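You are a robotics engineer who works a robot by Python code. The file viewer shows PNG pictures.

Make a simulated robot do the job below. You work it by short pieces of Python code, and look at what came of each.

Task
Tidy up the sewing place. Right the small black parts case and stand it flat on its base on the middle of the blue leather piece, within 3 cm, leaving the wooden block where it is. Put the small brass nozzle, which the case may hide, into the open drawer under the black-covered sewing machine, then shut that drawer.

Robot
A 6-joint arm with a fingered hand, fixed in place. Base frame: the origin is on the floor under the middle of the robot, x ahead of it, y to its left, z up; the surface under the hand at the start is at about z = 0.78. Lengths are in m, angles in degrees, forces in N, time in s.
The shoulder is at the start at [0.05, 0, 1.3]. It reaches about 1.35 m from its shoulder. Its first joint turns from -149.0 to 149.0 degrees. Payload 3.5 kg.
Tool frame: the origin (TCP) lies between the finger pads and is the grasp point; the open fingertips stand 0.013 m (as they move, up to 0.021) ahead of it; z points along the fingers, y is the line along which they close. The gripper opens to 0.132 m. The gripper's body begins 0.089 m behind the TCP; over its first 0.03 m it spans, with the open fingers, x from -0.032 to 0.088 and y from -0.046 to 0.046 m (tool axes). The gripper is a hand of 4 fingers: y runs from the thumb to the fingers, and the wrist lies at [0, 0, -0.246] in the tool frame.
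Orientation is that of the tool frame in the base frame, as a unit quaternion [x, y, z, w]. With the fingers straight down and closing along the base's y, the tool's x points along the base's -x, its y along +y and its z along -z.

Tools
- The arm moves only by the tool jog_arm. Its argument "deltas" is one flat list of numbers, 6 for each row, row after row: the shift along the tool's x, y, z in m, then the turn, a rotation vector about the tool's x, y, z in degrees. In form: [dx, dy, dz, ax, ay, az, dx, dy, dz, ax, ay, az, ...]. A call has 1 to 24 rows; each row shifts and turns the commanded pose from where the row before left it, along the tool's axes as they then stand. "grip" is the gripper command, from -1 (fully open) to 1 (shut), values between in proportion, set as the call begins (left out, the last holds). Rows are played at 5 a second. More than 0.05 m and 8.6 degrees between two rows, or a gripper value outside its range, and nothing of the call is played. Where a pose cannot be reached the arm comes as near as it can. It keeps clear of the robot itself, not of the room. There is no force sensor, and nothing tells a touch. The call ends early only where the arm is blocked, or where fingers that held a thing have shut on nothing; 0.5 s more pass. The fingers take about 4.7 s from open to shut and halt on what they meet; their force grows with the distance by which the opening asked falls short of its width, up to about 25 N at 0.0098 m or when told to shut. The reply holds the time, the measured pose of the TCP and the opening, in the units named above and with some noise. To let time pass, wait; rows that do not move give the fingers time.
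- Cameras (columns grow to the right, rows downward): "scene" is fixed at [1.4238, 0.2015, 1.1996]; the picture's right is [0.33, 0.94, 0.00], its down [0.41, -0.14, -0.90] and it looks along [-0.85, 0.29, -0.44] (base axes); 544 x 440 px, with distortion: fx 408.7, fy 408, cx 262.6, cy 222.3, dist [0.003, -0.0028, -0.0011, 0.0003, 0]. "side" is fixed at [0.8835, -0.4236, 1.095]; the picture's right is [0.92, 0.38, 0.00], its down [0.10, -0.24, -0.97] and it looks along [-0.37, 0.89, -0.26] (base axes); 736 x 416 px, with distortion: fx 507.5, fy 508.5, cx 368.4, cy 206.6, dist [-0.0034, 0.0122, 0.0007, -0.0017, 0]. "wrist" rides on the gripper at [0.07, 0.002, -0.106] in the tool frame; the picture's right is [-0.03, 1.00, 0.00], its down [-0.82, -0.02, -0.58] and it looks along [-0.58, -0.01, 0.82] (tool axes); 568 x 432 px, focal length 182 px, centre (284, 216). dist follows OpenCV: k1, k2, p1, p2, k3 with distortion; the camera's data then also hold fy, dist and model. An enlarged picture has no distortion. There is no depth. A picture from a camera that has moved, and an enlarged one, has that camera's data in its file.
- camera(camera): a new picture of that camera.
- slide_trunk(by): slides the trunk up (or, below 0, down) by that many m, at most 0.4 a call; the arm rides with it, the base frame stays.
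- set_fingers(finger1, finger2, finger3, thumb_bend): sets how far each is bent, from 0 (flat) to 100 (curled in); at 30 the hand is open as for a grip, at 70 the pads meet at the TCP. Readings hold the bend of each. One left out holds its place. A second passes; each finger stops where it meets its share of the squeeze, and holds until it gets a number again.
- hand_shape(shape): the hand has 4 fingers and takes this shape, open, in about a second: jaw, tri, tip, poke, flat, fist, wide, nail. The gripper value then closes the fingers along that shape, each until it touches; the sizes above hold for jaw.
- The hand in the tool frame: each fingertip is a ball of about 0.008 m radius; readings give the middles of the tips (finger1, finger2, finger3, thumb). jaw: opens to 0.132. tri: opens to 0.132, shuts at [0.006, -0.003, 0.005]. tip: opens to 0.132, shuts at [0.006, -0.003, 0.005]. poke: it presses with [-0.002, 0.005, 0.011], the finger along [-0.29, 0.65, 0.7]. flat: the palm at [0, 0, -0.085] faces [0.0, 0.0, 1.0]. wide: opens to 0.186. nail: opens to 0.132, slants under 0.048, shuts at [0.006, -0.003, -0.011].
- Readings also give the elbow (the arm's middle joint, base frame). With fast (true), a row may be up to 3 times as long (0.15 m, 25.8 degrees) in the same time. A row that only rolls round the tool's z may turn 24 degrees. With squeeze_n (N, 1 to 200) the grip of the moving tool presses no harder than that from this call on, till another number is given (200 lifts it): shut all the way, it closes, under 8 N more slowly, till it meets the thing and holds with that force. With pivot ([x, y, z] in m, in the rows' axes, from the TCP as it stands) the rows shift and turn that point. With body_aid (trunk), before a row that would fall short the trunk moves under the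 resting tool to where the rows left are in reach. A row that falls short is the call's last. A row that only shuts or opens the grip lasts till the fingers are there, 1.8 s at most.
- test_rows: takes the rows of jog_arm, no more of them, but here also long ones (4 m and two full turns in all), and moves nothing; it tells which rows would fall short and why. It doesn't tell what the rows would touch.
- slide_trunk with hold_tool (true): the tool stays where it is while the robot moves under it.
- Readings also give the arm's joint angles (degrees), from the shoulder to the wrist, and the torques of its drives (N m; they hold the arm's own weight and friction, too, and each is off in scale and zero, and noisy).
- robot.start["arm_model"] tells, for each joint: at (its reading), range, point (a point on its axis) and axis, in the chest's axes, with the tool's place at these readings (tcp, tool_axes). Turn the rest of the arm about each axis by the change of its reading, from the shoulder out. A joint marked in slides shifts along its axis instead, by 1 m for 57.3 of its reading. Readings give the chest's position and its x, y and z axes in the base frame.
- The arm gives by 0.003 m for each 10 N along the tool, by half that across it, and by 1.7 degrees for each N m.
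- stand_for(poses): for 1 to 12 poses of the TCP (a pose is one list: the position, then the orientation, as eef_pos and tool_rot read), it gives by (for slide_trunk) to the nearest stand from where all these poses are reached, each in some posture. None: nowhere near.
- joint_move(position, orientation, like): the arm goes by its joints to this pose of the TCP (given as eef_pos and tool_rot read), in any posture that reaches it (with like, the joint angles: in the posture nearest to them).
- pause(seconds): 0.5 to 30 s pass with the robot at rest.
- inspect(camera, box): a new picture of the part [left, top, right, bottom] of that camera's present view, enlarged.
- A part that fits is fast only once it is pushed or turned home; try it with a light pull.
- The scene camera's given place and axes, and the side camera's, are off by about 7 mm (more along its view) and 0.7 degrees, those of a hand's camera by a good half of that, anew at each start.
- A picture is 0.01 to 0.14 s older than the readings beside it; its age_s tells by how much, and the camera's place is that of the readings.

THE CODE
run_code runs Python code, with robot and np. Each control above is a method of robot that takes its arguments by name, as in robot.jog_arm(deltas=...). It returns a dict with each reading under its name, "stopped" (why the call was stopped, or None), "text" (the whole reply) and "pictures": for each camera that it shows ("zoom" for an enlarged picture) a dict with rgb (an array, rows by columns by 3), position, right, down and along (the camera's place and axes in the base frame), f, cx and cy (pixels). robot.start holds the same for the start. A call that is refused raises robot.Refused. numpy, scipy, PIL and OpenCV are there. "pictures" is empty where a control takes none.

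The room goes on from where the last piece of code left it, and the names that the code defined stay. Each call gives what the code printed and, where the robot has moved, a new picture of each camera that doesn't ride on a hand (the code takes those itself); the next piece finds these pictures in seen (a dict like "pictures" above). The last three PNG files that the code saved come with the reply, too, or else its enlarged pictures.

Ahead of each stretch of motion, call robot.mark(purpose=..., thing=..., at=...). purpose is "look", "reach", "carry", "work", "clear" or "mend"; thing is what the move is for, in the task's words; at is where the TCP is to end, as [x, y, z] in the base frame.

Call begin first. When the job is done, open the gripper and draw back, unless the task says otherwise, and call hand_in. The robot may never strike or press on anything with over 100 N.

Request:
begin()

```text
The code runs in /workdir/runs/start0.
t: 0.0
eef_pos: [0.2746, 0.6228, 1.0532]
tool_rot: [0.001, 1.0, 0.0, 0.0]
finger_gap: 0.1316
shape: jaw
bend: [30.0, 30.0, 30.0, 30.0]
fingertips: [[0.019, 0.0745, 0.0053], [-0.0178, 0.0745, 0.0051], [-0.0178, -0.0742, 0.0052], [0.0176, -0.0746, 0.0051]]
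joint angles: [-70.1, 0.0, 5.2, 5.2, 0.0, -90.0, -19.9]
joint torques: [0.0, 0.02, -0.34, -0.28, 0.02, -0.04, 0.01]
elbow: [0.2395, 0.5284, 1.3002]
trunk travel left (down, up): [-0.965, 0.005]
chest position: [0.0005, -0.0004, 1.2997]
chest axes: [[1.0, 0.0, 0.0], [0.0, 1.0, 0.0], [0.0, 0.0, 1.0]]
at 0 s; pictures: scene, side
```

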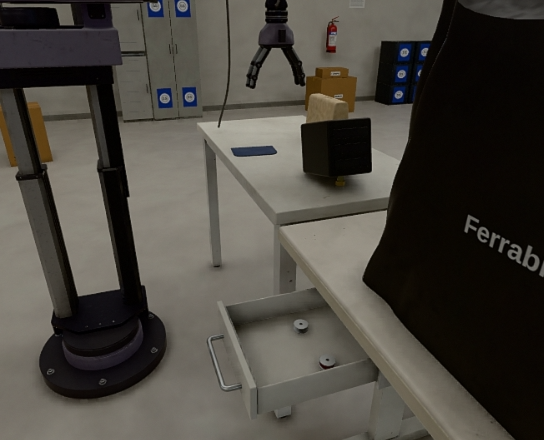

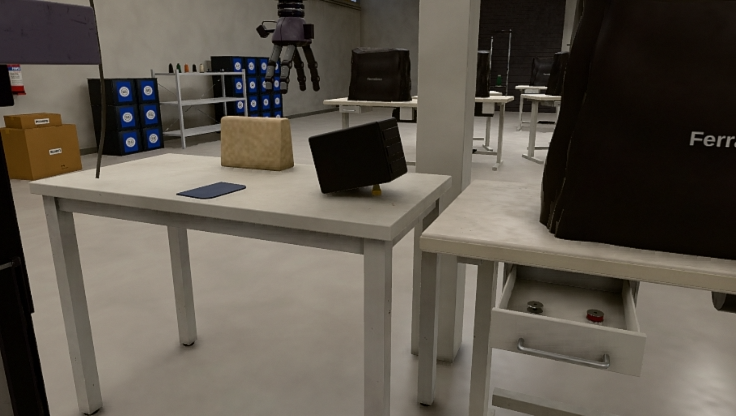

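```python
import json
from PIL import Image
print(robot.start.keys())
print(robot.start['arm_model'])
print({k:{a:b for a,b in v.items() if a!='rgb'} for k,v in robot.start['pictures'].items()})
def sv(p,name): Image.fromarray(p['rgb']).save(name)
r=robot.inspect(camera='scene',box=[280,85,400,195]); z1=r['pictures']['zoom']; sv(z1,'z1.png'); print({a:b for a,b in z1.items() if a!='rgb'},z1['rgb'].shape)
r=robot.inspect(camera='side',box=[295,105,425,210]); z2=r['pictures']['zoom']; sv(z2,'z2.png'); print({a:b for a,b in z2.items() if a!='rgb'},z2['rgb'].shape)
r=robot.camera(camera='wrist'); w0=r['pictures']['wrist']; sv(w0,'w0.png')
```

```text
dict_keys(['stopped', 'text', 't', 'eef_pos', 'tool_rot', 'finger_gap', 'shape', 'bend', 'fingertips', 'joint angles', 'joint torques', 'elbow', 'trunk travel left (down, up)', 'chest position', 'chest axes', 'pictures', 'arm_model'])
{'at': [-70.12, 0.0, 5.21, 5.21, 0.0, -90.0, -19.88], 'range': [[-147.0, 147.0], [0.0, 0.0], [0.0, 18.0], [0.0, 18.0], [-164.0, 164.0], [-115.0, 115.0], [-172.0, 172.0]], 'point': [[0.05, 0.0, -0.11], [0.05, 0.0, 0.0], [0.2033, 0.424, 0.0], [0.241, 0.5283, 0.0], [0.241, 0.5283, 0.0], [0.275, 0.6223, 0.0], [0.2751, 0.6223, -0.065]], 'axis': [[0.0, 0.0, -1.0], [0.0, 0.0, 0.0], [0.3401, 0.9404, 0.0], [0.3401, 0.9404, 0.0], [0.3401, 0.9404, 0.0], [0.9404, -0.3401, 0.0], [0.0, 0.0, -1.0]], 'slides': [False, False, True, True, False, False, False], 'tcp': [0.2751, 0.6223, -0.2463], 'tool_axes': [[-1.0, 0.0, 0.0], [0.0001, 1.0, 0.0], [0.0, 0.0, -1.0]]}
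{'scene': {'position': array([1.4238, 0.2015, 1.1996]), 'right': array([0.3273, 0.9449, 0.    ]), 'down': array([ 0.4144, -0.1436, -0.8987]), 'along': array([-0.8492,  0.2942, -0.4386]), 'f': 408.7, 'cx': 262.6, 'cy': 222.3, 'fy': 408.0, 'dist': array([ 0.003 , -0.0028, -0.0011,  0.0003,  0.    ]), 'model': 'radial', 'age_s': 0.04}, 'wrist': {'position': array([0.2041, 0.6238, 1.1584]), 'right': array([2.550e-02, 9.997e-01, 5.000e-04]), 'down': array([ 0.8163, -0.0211,  0.5771]), 'along': array([ 0.5769, -0.0143, -0.8166]), 'f': 182.2, 'cx': 284.0, 'cy': 216.0, 'age_s': 0.029}, 'side': {'position': array([ 0.8835, -0.4236,  1.095 ]), 'right': array([0.9242, 0.3818, 0.    ]), 'down': array([ 0.0997, -0.2413, -0.9653]), 'along': array([-0.3686,  0.8922, -0.261 ]), 'f': 507.5, 'cx': 368.4, 'cy': 206.6, 'fy': 508.5, 'dist': array([-0.0034,  0.0122,  0.0007, -0.0017,  0.    ]), 'model': 'radial', 'age_s': 0.051}}
{'position': array([1.4238, 0.2015, 1.1996]), 'right': array([0.3273, 0.9449, 0.    ]), 'down': array([ 0.4144, -0.1436, -0.8987]), 'along': array([-0.8492,  0.2942, -0.4386]), 'f': 1639.9, 'cx': -38.4, 'cy': 550.9, 'age_s': 0.04} (442, 544, 3)
{'position': array([ 0.8835, -0.4236,  1.095 ]), 'right': array([0.9242, 0.3818, 0.    ]), 'down': array([ 0.0997, -0.2413, -0.9653]), 'along': array([-0.3686,  0.8922, -0.261 ]), 'f': 2013.0, 'cx': 400.8, 'cy': 402.4, 'age_s': 0.051} (416, 736, 3)
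at 0 s; pictures: z1.png, z2.png, w0.png
```

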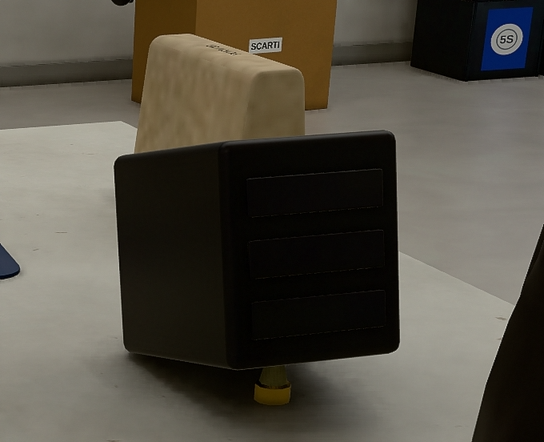

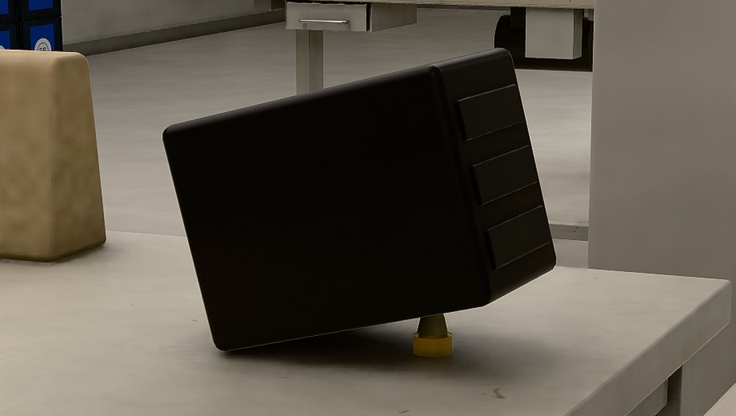

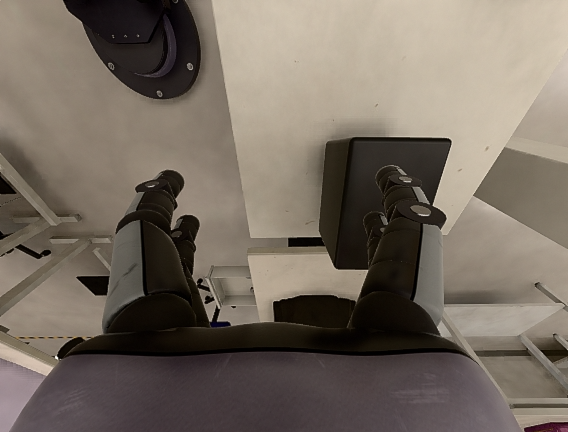

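```python
import cv2
from scipy.spatial.transform import Rotation as Rot
def ray(p,u,v):
    fy=p.get('fy',p['f'])
    if 'dist' in p:
        K=np.array([[p['f'],0,p['cx']],[0,fy,p['cy']],[0,0,1]])
        x,y=cv2.undistortPoints(np.array([[[u,v]]],float),K,np.array(p['dist']))[0,0]
    else: x=(u-p['cx'])/p['f']; y=(v-p['cy'])/fy
    d=np.array(p['along'])+x*np.array(p['right'])+y*np.array(p['down'])
    return np.array(p['position']),d/np.linalg.norm(d)
def onz(p,u,v,z):
    o,d=ray(p,u,v); return o+d*(z-o[2])/d[2]
def tri(*obs):
    A=np.zeros((3,3));b=np.zeros(3);rs=[]
    for p,u,v in obs:
        o,d=ray(p,u,v);M=np.eye(3)-np.outer(d,d);A+=M;b+=M@o;rs.append((o,M))
    X=np.linalg.solve(A,b)
    return X.round(4),[round(float(np.linalg.norm(M@(X-o))),4) for o,M in rs]
def proj(p,X):
    X=np.array(X)-np.array(p['position']); z=X@np.array(p['along'])
    return np.array([p['cx']+p['f']*(X@np.array(p['right']))/z, p['cy']+p.get('fy',p['f'])*(X@np.array(p['down']))/z]).T
def bright(p,name,g=0.5,s=2):
    im=(255*(p['rgb']/255.)**g).astype(np.uint8)
    im=cv2.resize(im,None,fx=s,fy=s,interpolation=cv2.INTER_CUBIC)
    Image.fromarray(im).save(name)
bright(z1,'z1.png');bright(z2,'z2.png')
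r=robot.inspect(camera='wrist',box=[290,120,490,285]); z3=r['pictures']['zoom']; bright(z3,'z3.png'); print({a:b for a,b in z3.items() if a!='rgb'},z3['rgb'].shape)
```

```text
{'position': array([0.2041, 0.6238, 1.1584]), 'right': array([2.550e-02, 9.997e-01, 5.000e-04]), 'down': array([ 0.8163, -0.0211,  0.5771]), 'along': array([ 0.5769, -0.0143, -0.8166]), 'f': 477.0, 'cx': 6.5, 'cy': 251.3, 'age_s': 0.029} (432, 568, 3)
at 0 s; pictures: z1.png, z2.png, z3.png
```

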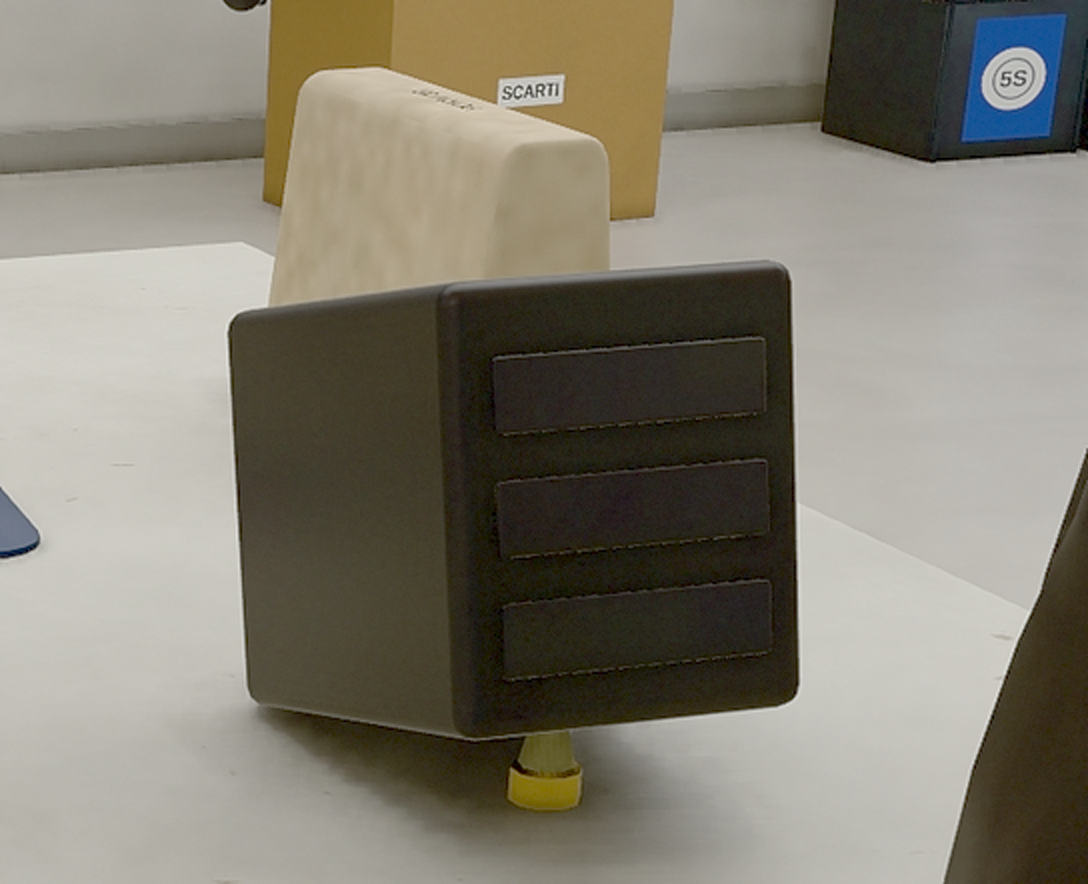

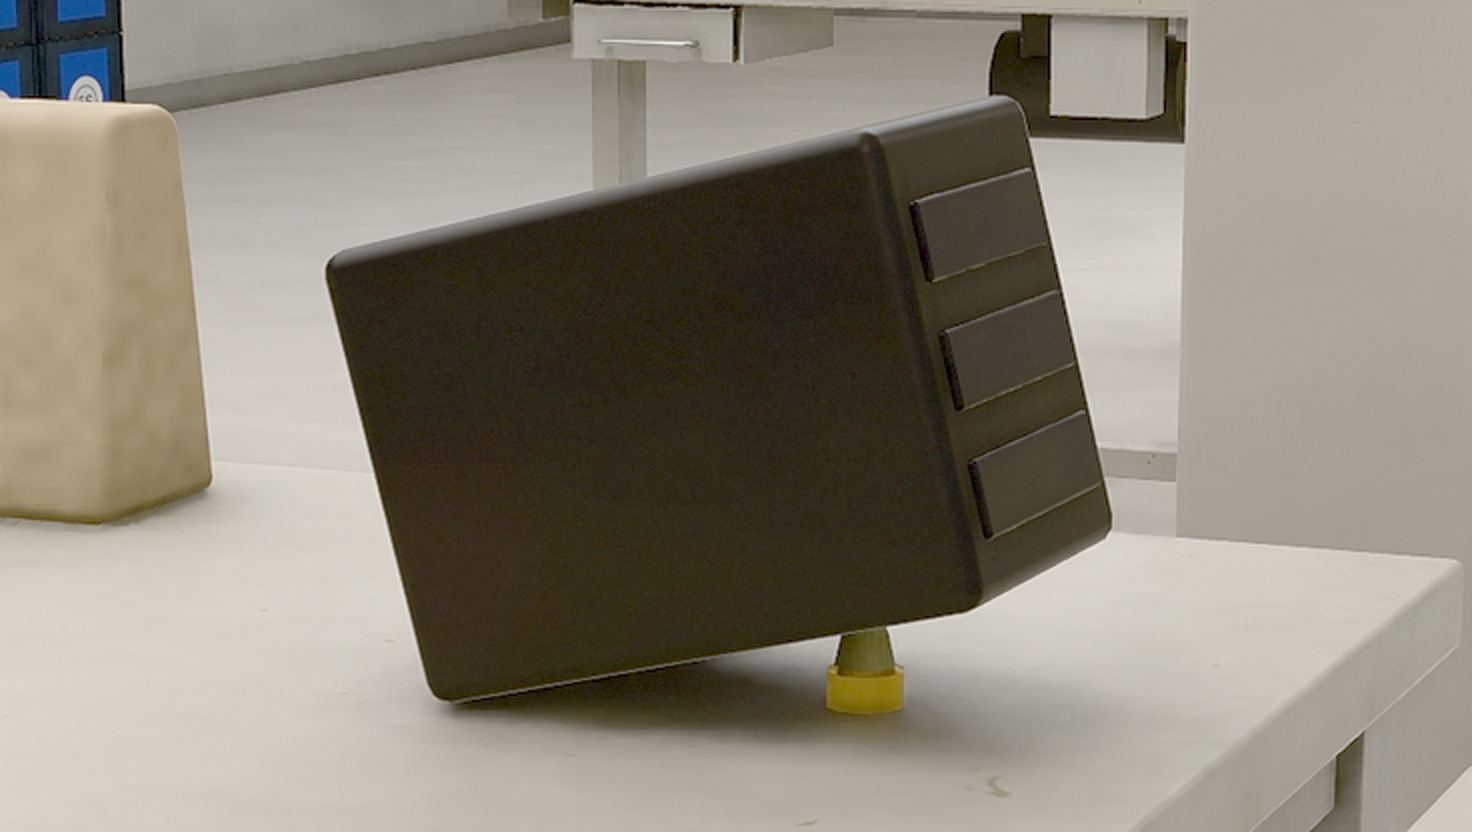

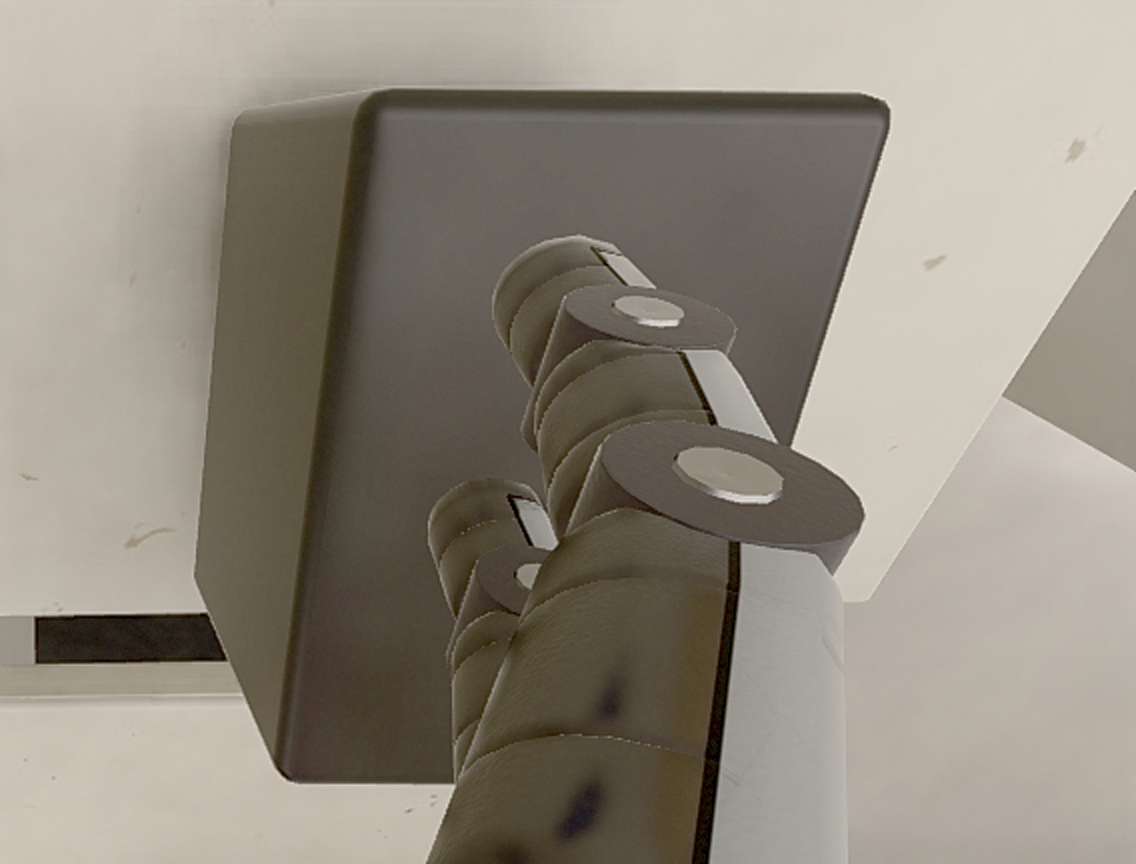

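```python
def T(*o): return tri(*[(p,u/2,v/2) for p,u,v in o])
C={}
C['BT']=T((z1,228,314),(z2,323,254),(z3,365,88))
C['BB']=T((z1,250,705),(z2,434,705),(z3,234,112))
C['FT']=T((z1,445,283),(z2,871,128),(z3,280,785))
C['FB']=T((z1,462,742),(z2,982,610),(z3,193,575))
C['FT2']=T((z1,790,258),(z2,1016,90))
C['FB2']=T((z1,801,702),(z2,1116,533))
C['noz']=T((z1,545,800),(z2,865,706))
for k,v in C.items(): print(k,v)
print(onz(z3,895/2,95/2,C['BT'][0][2]))
r=robot.inspect(camera='scene',box=[190,110,310,200]); z4=r['pictures']['zoom']; bright(z4,'z4.png',0.7)
r=robot.inspect(camera='side',box=[160,105,310,210]); z5=r['pictures']['zoom']; bright(z5,'z5.png',0.7)
```

```text
BT (array([0.2556, 0.7154, 0.9216]), [0.015, 0.0106, 0.0103])
BB (array([0.2932, 0.7152, 0.7768]), [0.015, 0.0113, 0.0094])
FT (array([0.4462, 0.7087, 0.9711]), [0.0129, 0.009, 0.009])
FB (array([0.4831, 0.7077, 0.826 ]), [0.0131, 0.0093, 0.0094])
FT2 (array([0.4303, 0.8646, 0.9685]), [0.0058, 0.0058])
FB2 (array([0.4693, 0.8643, 0.8199]), [0.0066, 0.0066])
noz (array([0.4017, 0.8035, 0.7663]), [0.0069, 0.0069])
[0.26018751 0.82857082 0.9216    ]
at 0 s; pictures: z4.png, z5.png
```

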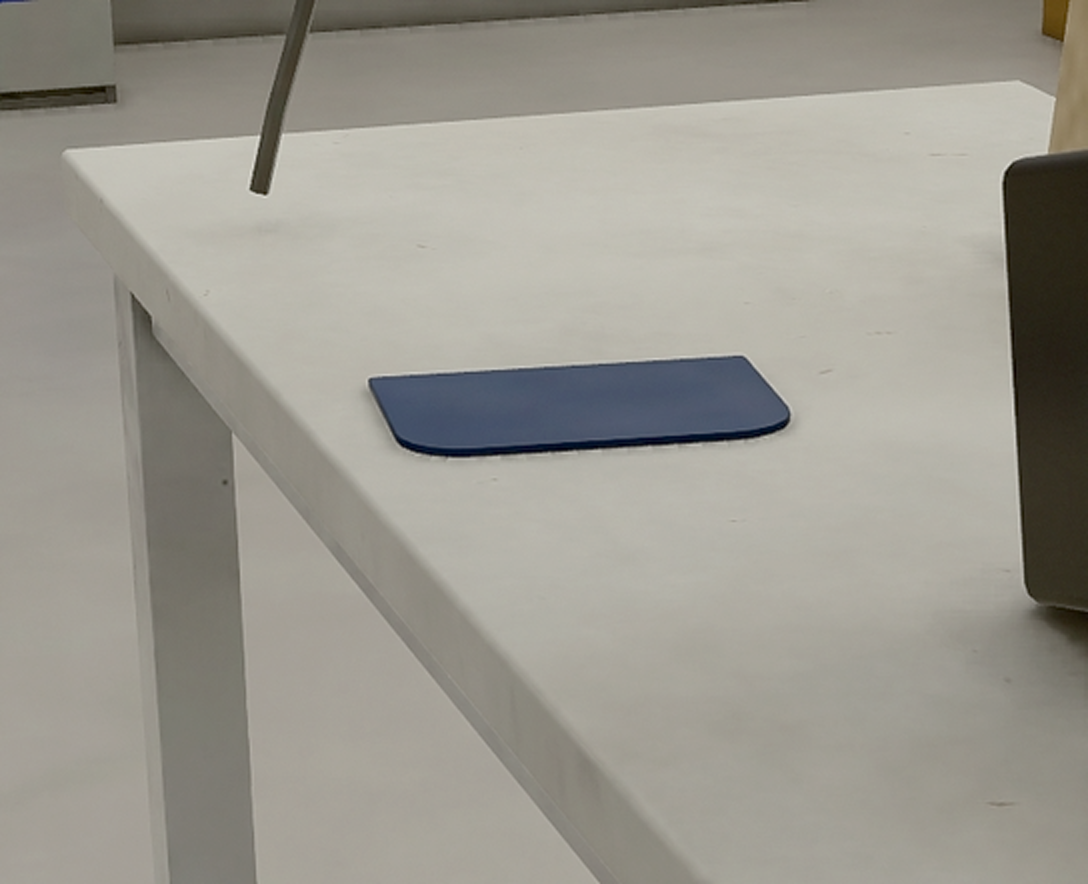

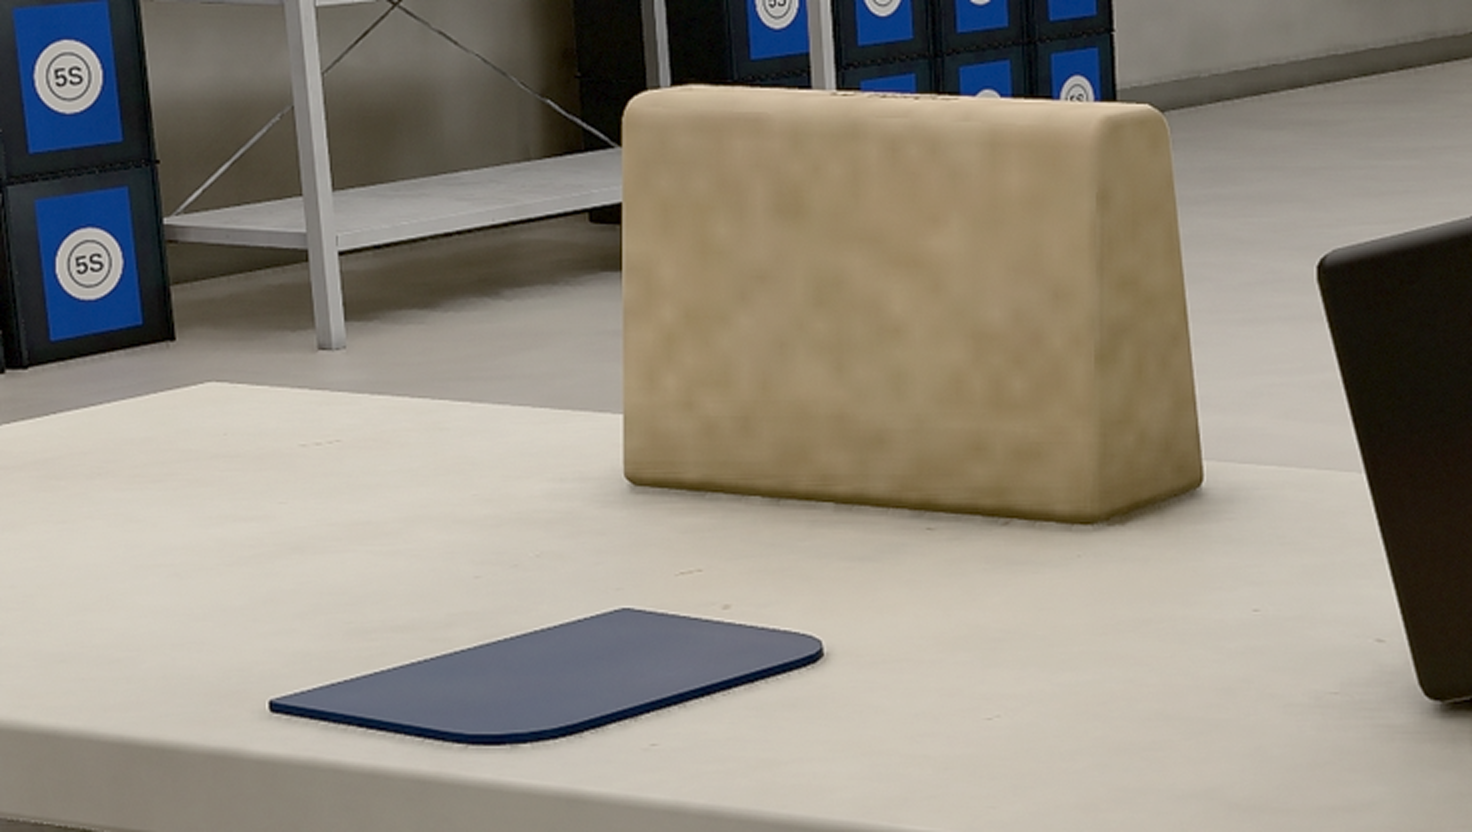

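```python
r=robot.inspect(camera='scene',box=[190,265,400,435]); z6=r['pictures']['zoom']; bright(z6,'z6.png',0.7)
r=robot.inspect(camera='side',box=[460,240,680,390]); z7=r['pictures']['zoom']; bright(z7,'z7.png',0.7)
r=robot.inspect(camera='wrist',box=[160,220,320,340]); z8=r['pictures']['zoom']; bright(z8,'z8.png',0.7)
```

```text
at 0 s; pictures: z6.png, z7.png, z8.png
```

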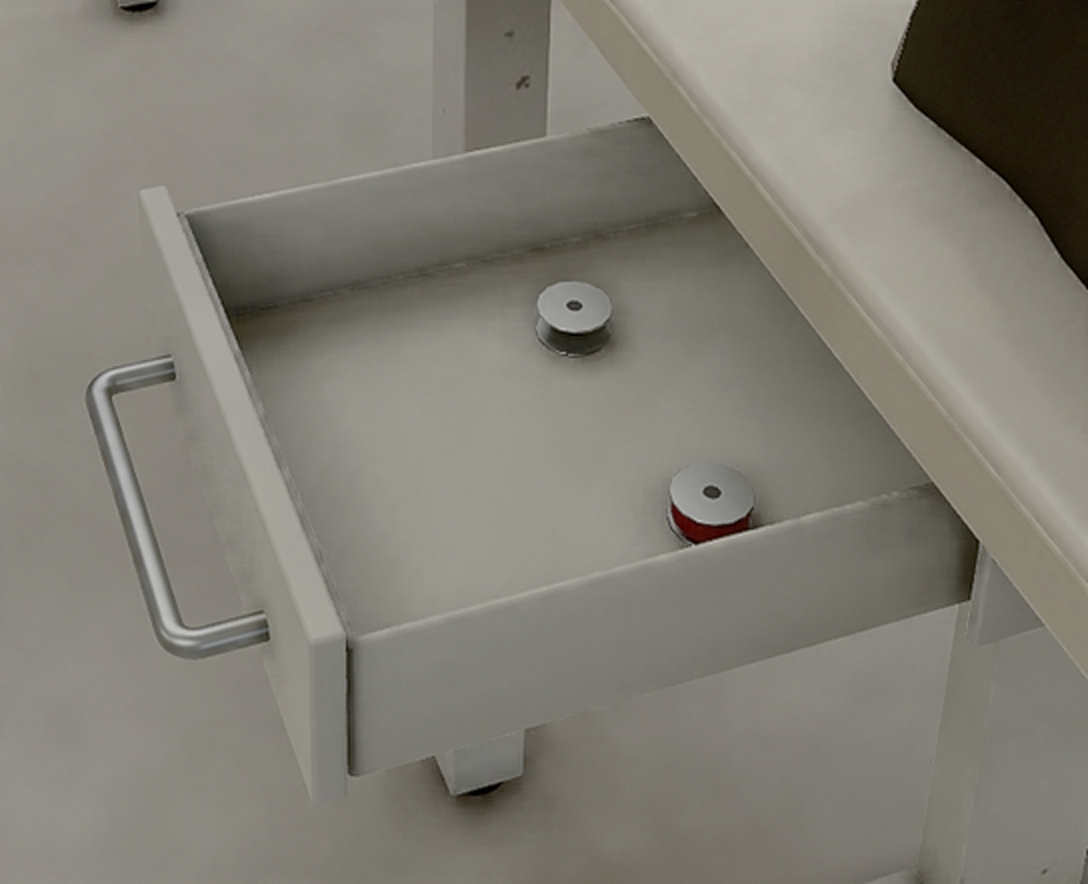

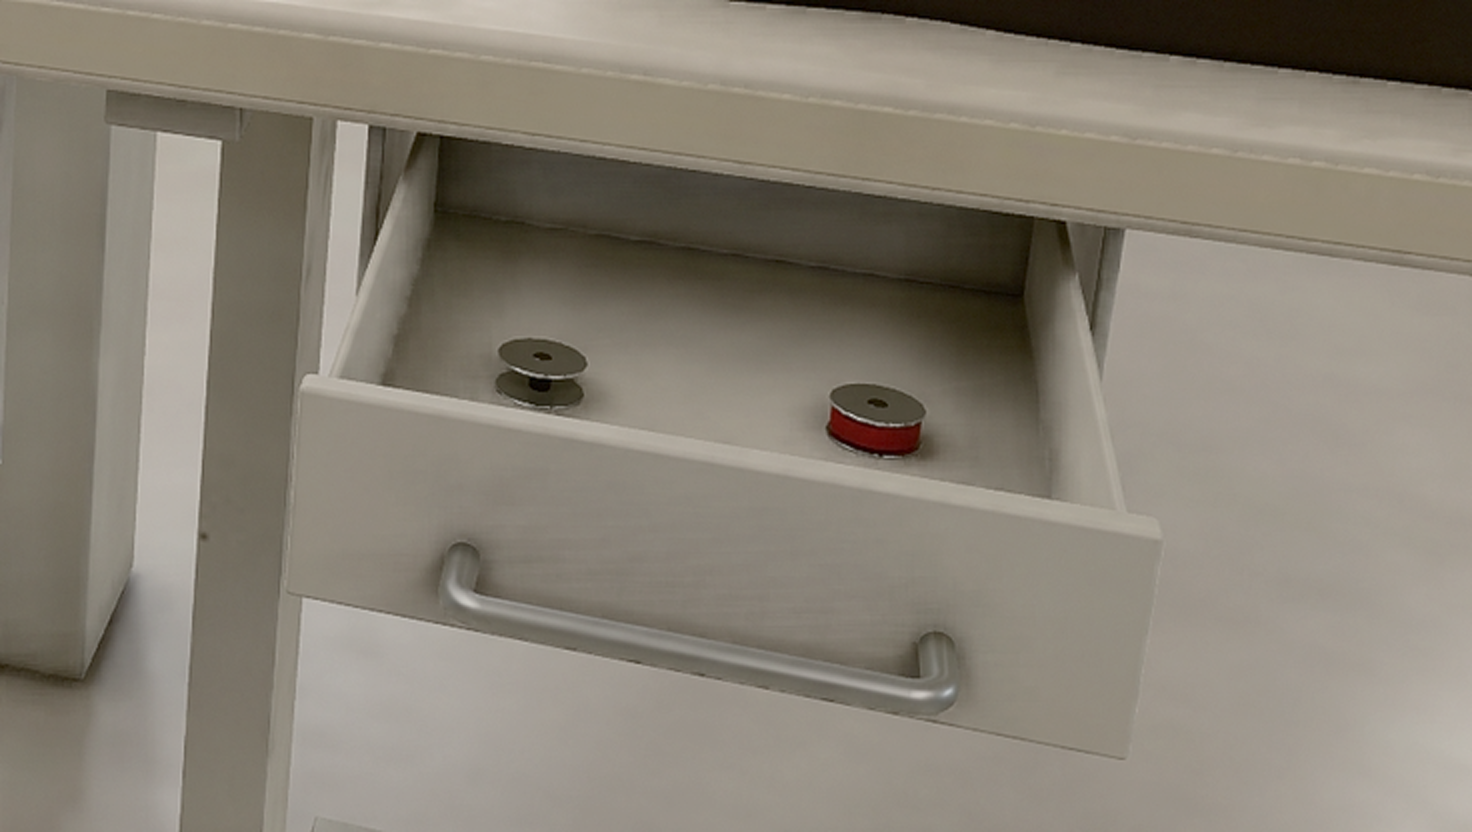

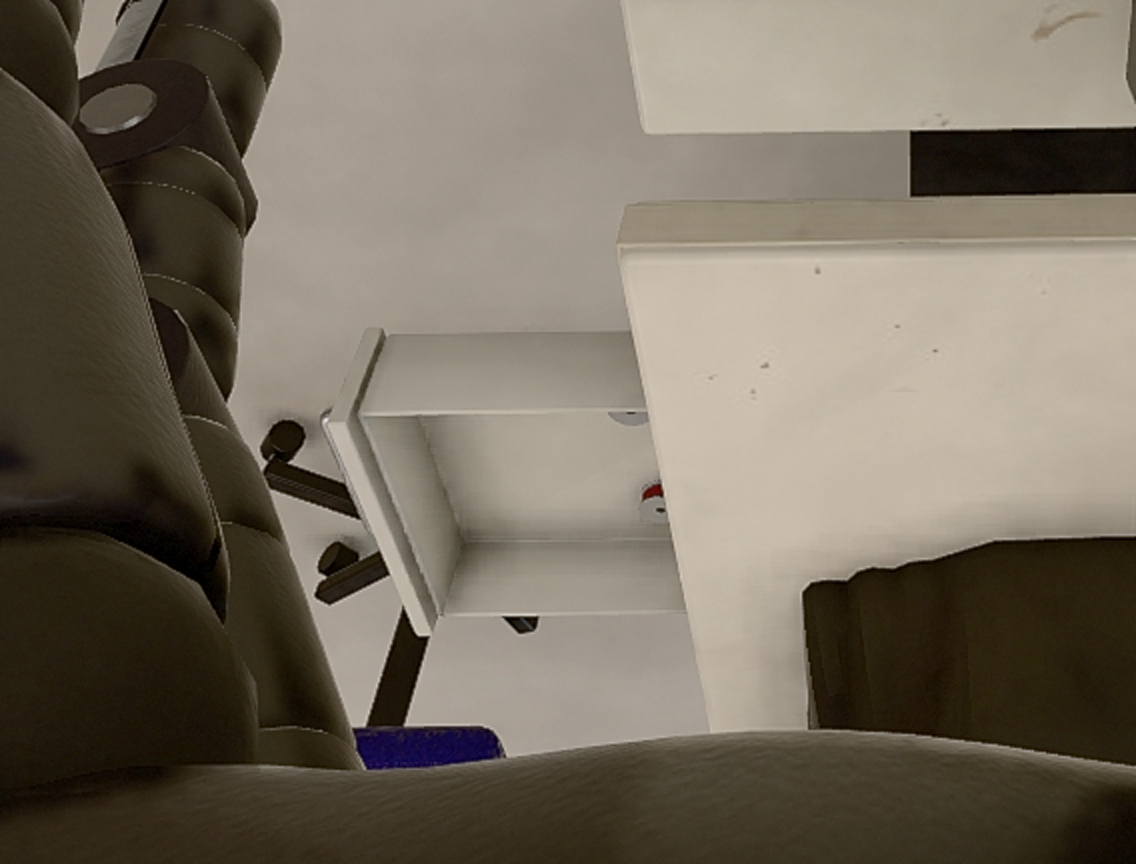

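```python
r=robot.inspect(camera='scene',box=[230,15,325,100]); z9=r['pictures']['zoom']; 
r=robot.inspect(camera='side',box=[235,15,355,100]); z10=r['pictures']['zoom']
R0=Rot.from_quat(r['tool_rot']); P0=np.array(r['eef_pos'])
tips=P0+R0.apply(r['fingertips']); print(tips)
def mark(p,pts,name,g=0.6,s=2):
    im=(255*(p['rgb']/255.)**g).astype(np.uint8)
    im=cv2.resize(im,None,fx=s,fy=s,interpolation=cv2.INTER_CUBIC)
    for i,X in enumerate(pts):
        u,v=proj(p,X)*s
        cv2.circle(im,(int(round(u)),int(round(v))),3,(255,0,0),-1); cv2.putText(im,str(i),(int(u)+4,int(v)-4),0,0.5,(255,0,0),1)
    Image.fromarray(im).save(name)
mark(z9,tips,'z9.png');mark(z10,tips,'z10.png');mark(w0,tips,'w0.png')
print(proj(z9,tips)*2,proj(z10,tips)*2,proj(w0,tips)*2)
```

```text
Traceback (most recent call last):
  File "code5", line 4, in <module>
    R0=Rot.from_quat(r['tool_rot']); P0=np.array(r['eef_pos'])
                     ~^^^^^^^^^^^^
KeyError: 'tool_rot'
at 0 s; pictures: 011_zoom.png, 012_zoom.png
```

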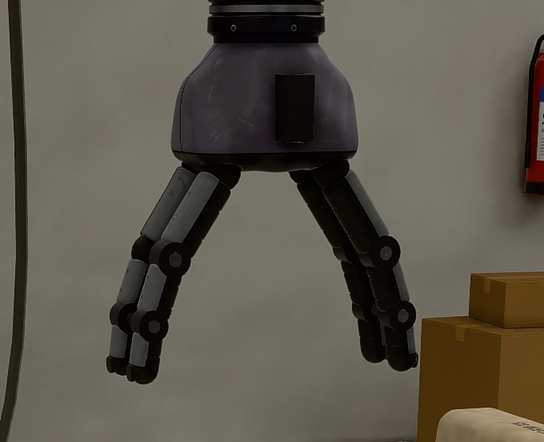

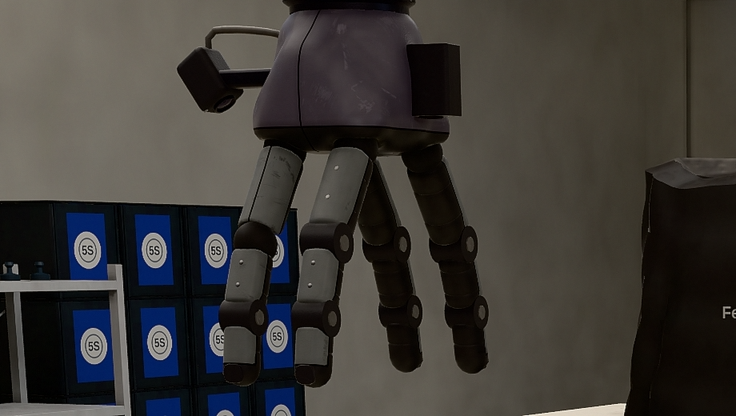

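```python
r=robot.start
R0=Rot.from_quat(r['tool_rot']); P0=np.array(r['eef_pos'])
tips=P0+R0.apply(r['fingertips']); print(tips)
def mark(p,pts,name,g=0.6,s=2):
    im=(255*(p['rgb']/255.)**g).astype(np.uint8)
    im=cv2.resize(im,None,fx=s,fy=s,interpolation=cv2.INTER_CUBIC)
    for i,X in enumerate(pts):
        u,v=proj(p,X)*s
        cv2.circle(im,(int(round(u)),int(round(v))),3,(255,0,0),-1); cv2.putText(im,str(i),(int(u)+4,int(v)-4),0,0.5,(255,0,0),1)
    Image.fromarray(im).save(name)
mark(z9,tips,'z9.png');mark(z10,tips,'z10.png');mark(w0,tips,'w0.png')
print(proj(z9,tips)*2,proj(z10,tips)*2,proj(w0,tips)*2)
```

```text
[[0.25574904 0.69733785 1.0479    ]
 [0.29254896 0.69726425 1.0481    ]
 [0.29225156 0.54856455 1.048     ]
 [0.25685084 0.54823535 1.0481    ]]
[[693.84678316 676.50895138]
 [745.4043715  691.63726071]
 [229.70191896 715.58562648]
 [190.1823509  698.78730028]] [[845.15231734 724.75776191]
 [975.66668833 726.09025055]
 [659.71823751 750.25520871]
 [521.8238411  747.26319852]] [[797.02314666 361.06703107]
 [764.82106662 450.20525032]
 [380.72538127 457.22057471]
 [345.45811855 375.05714921]]
at 0 s; pictures: z9.png, z10.png, w0.png
```

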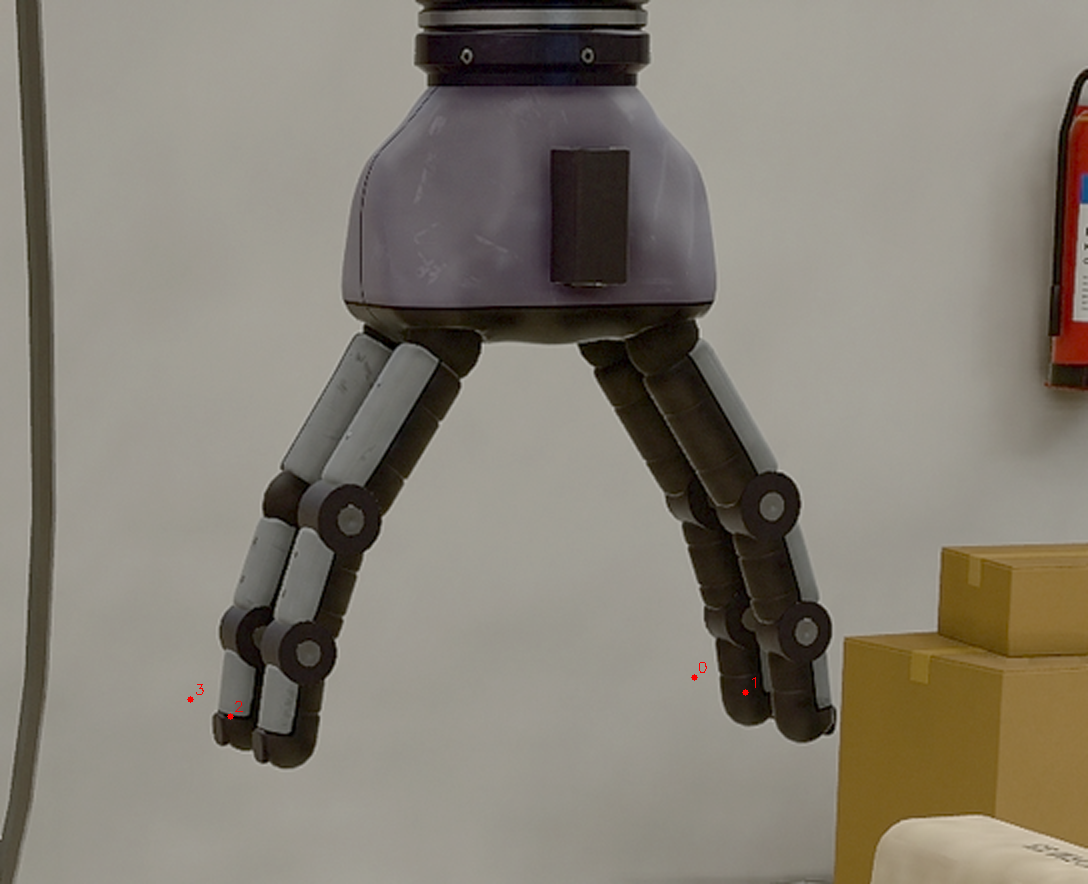

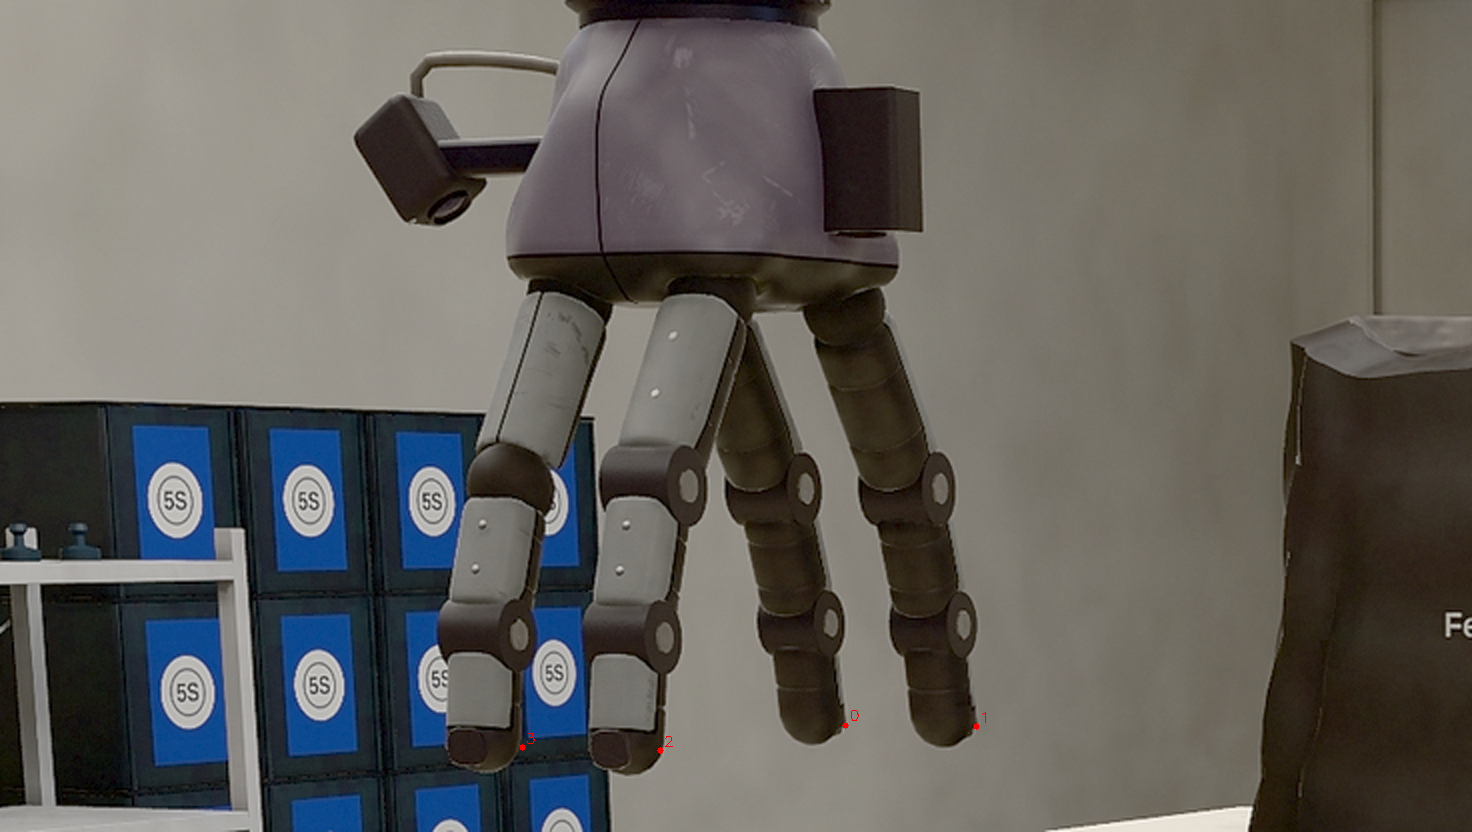

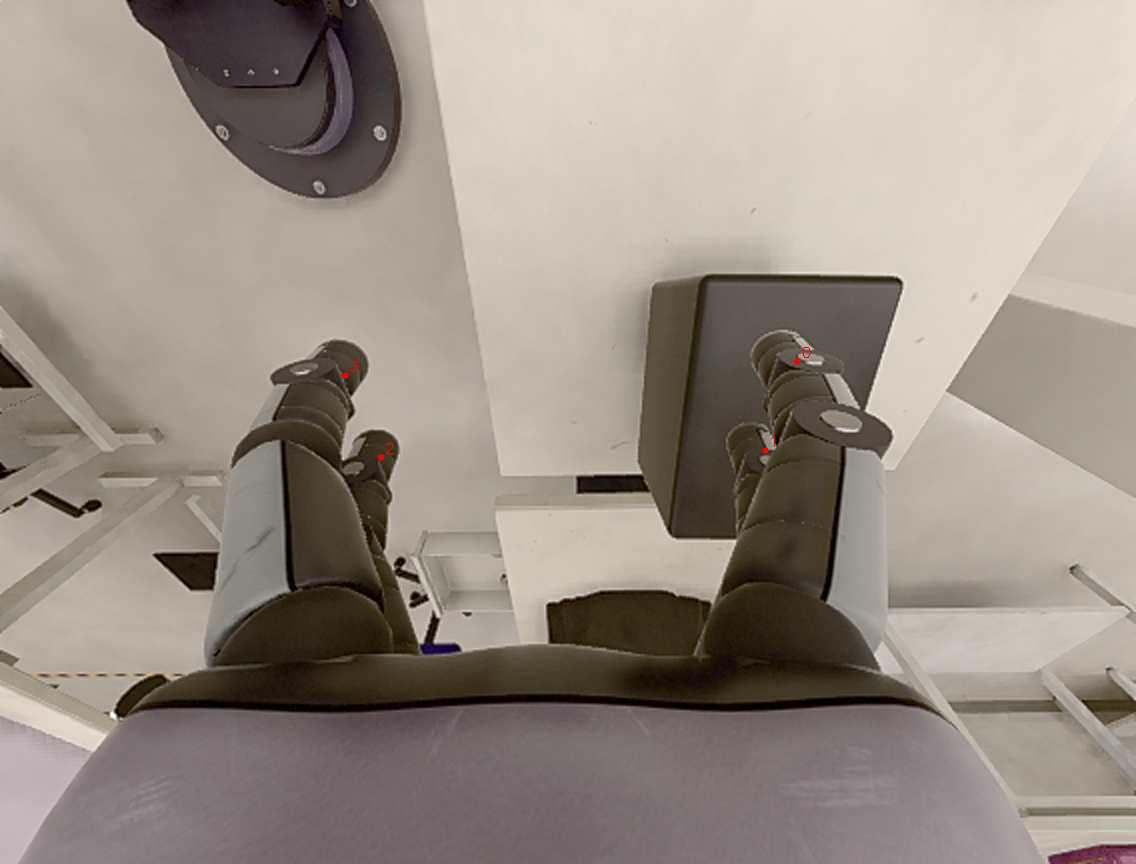

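```python
z11=robot.inspect(camera='scene',box=[255,180,365,265])['pictures']['zoom']; bright(z11,'z11.png',1.0)
z12=robot.inspect(camera='side',box=[350,165,480,255])['pictures']['zoom']; bright(z12,'z12.png',1.0)
z13=robot.inspect(camera='wrist',box=[120,150,250,250])['pictures']['zoom']; bright(z13,'z13.png',0.6)
```

```text
at 0 s; pictures: z11.png, z12.png, z13.png
```

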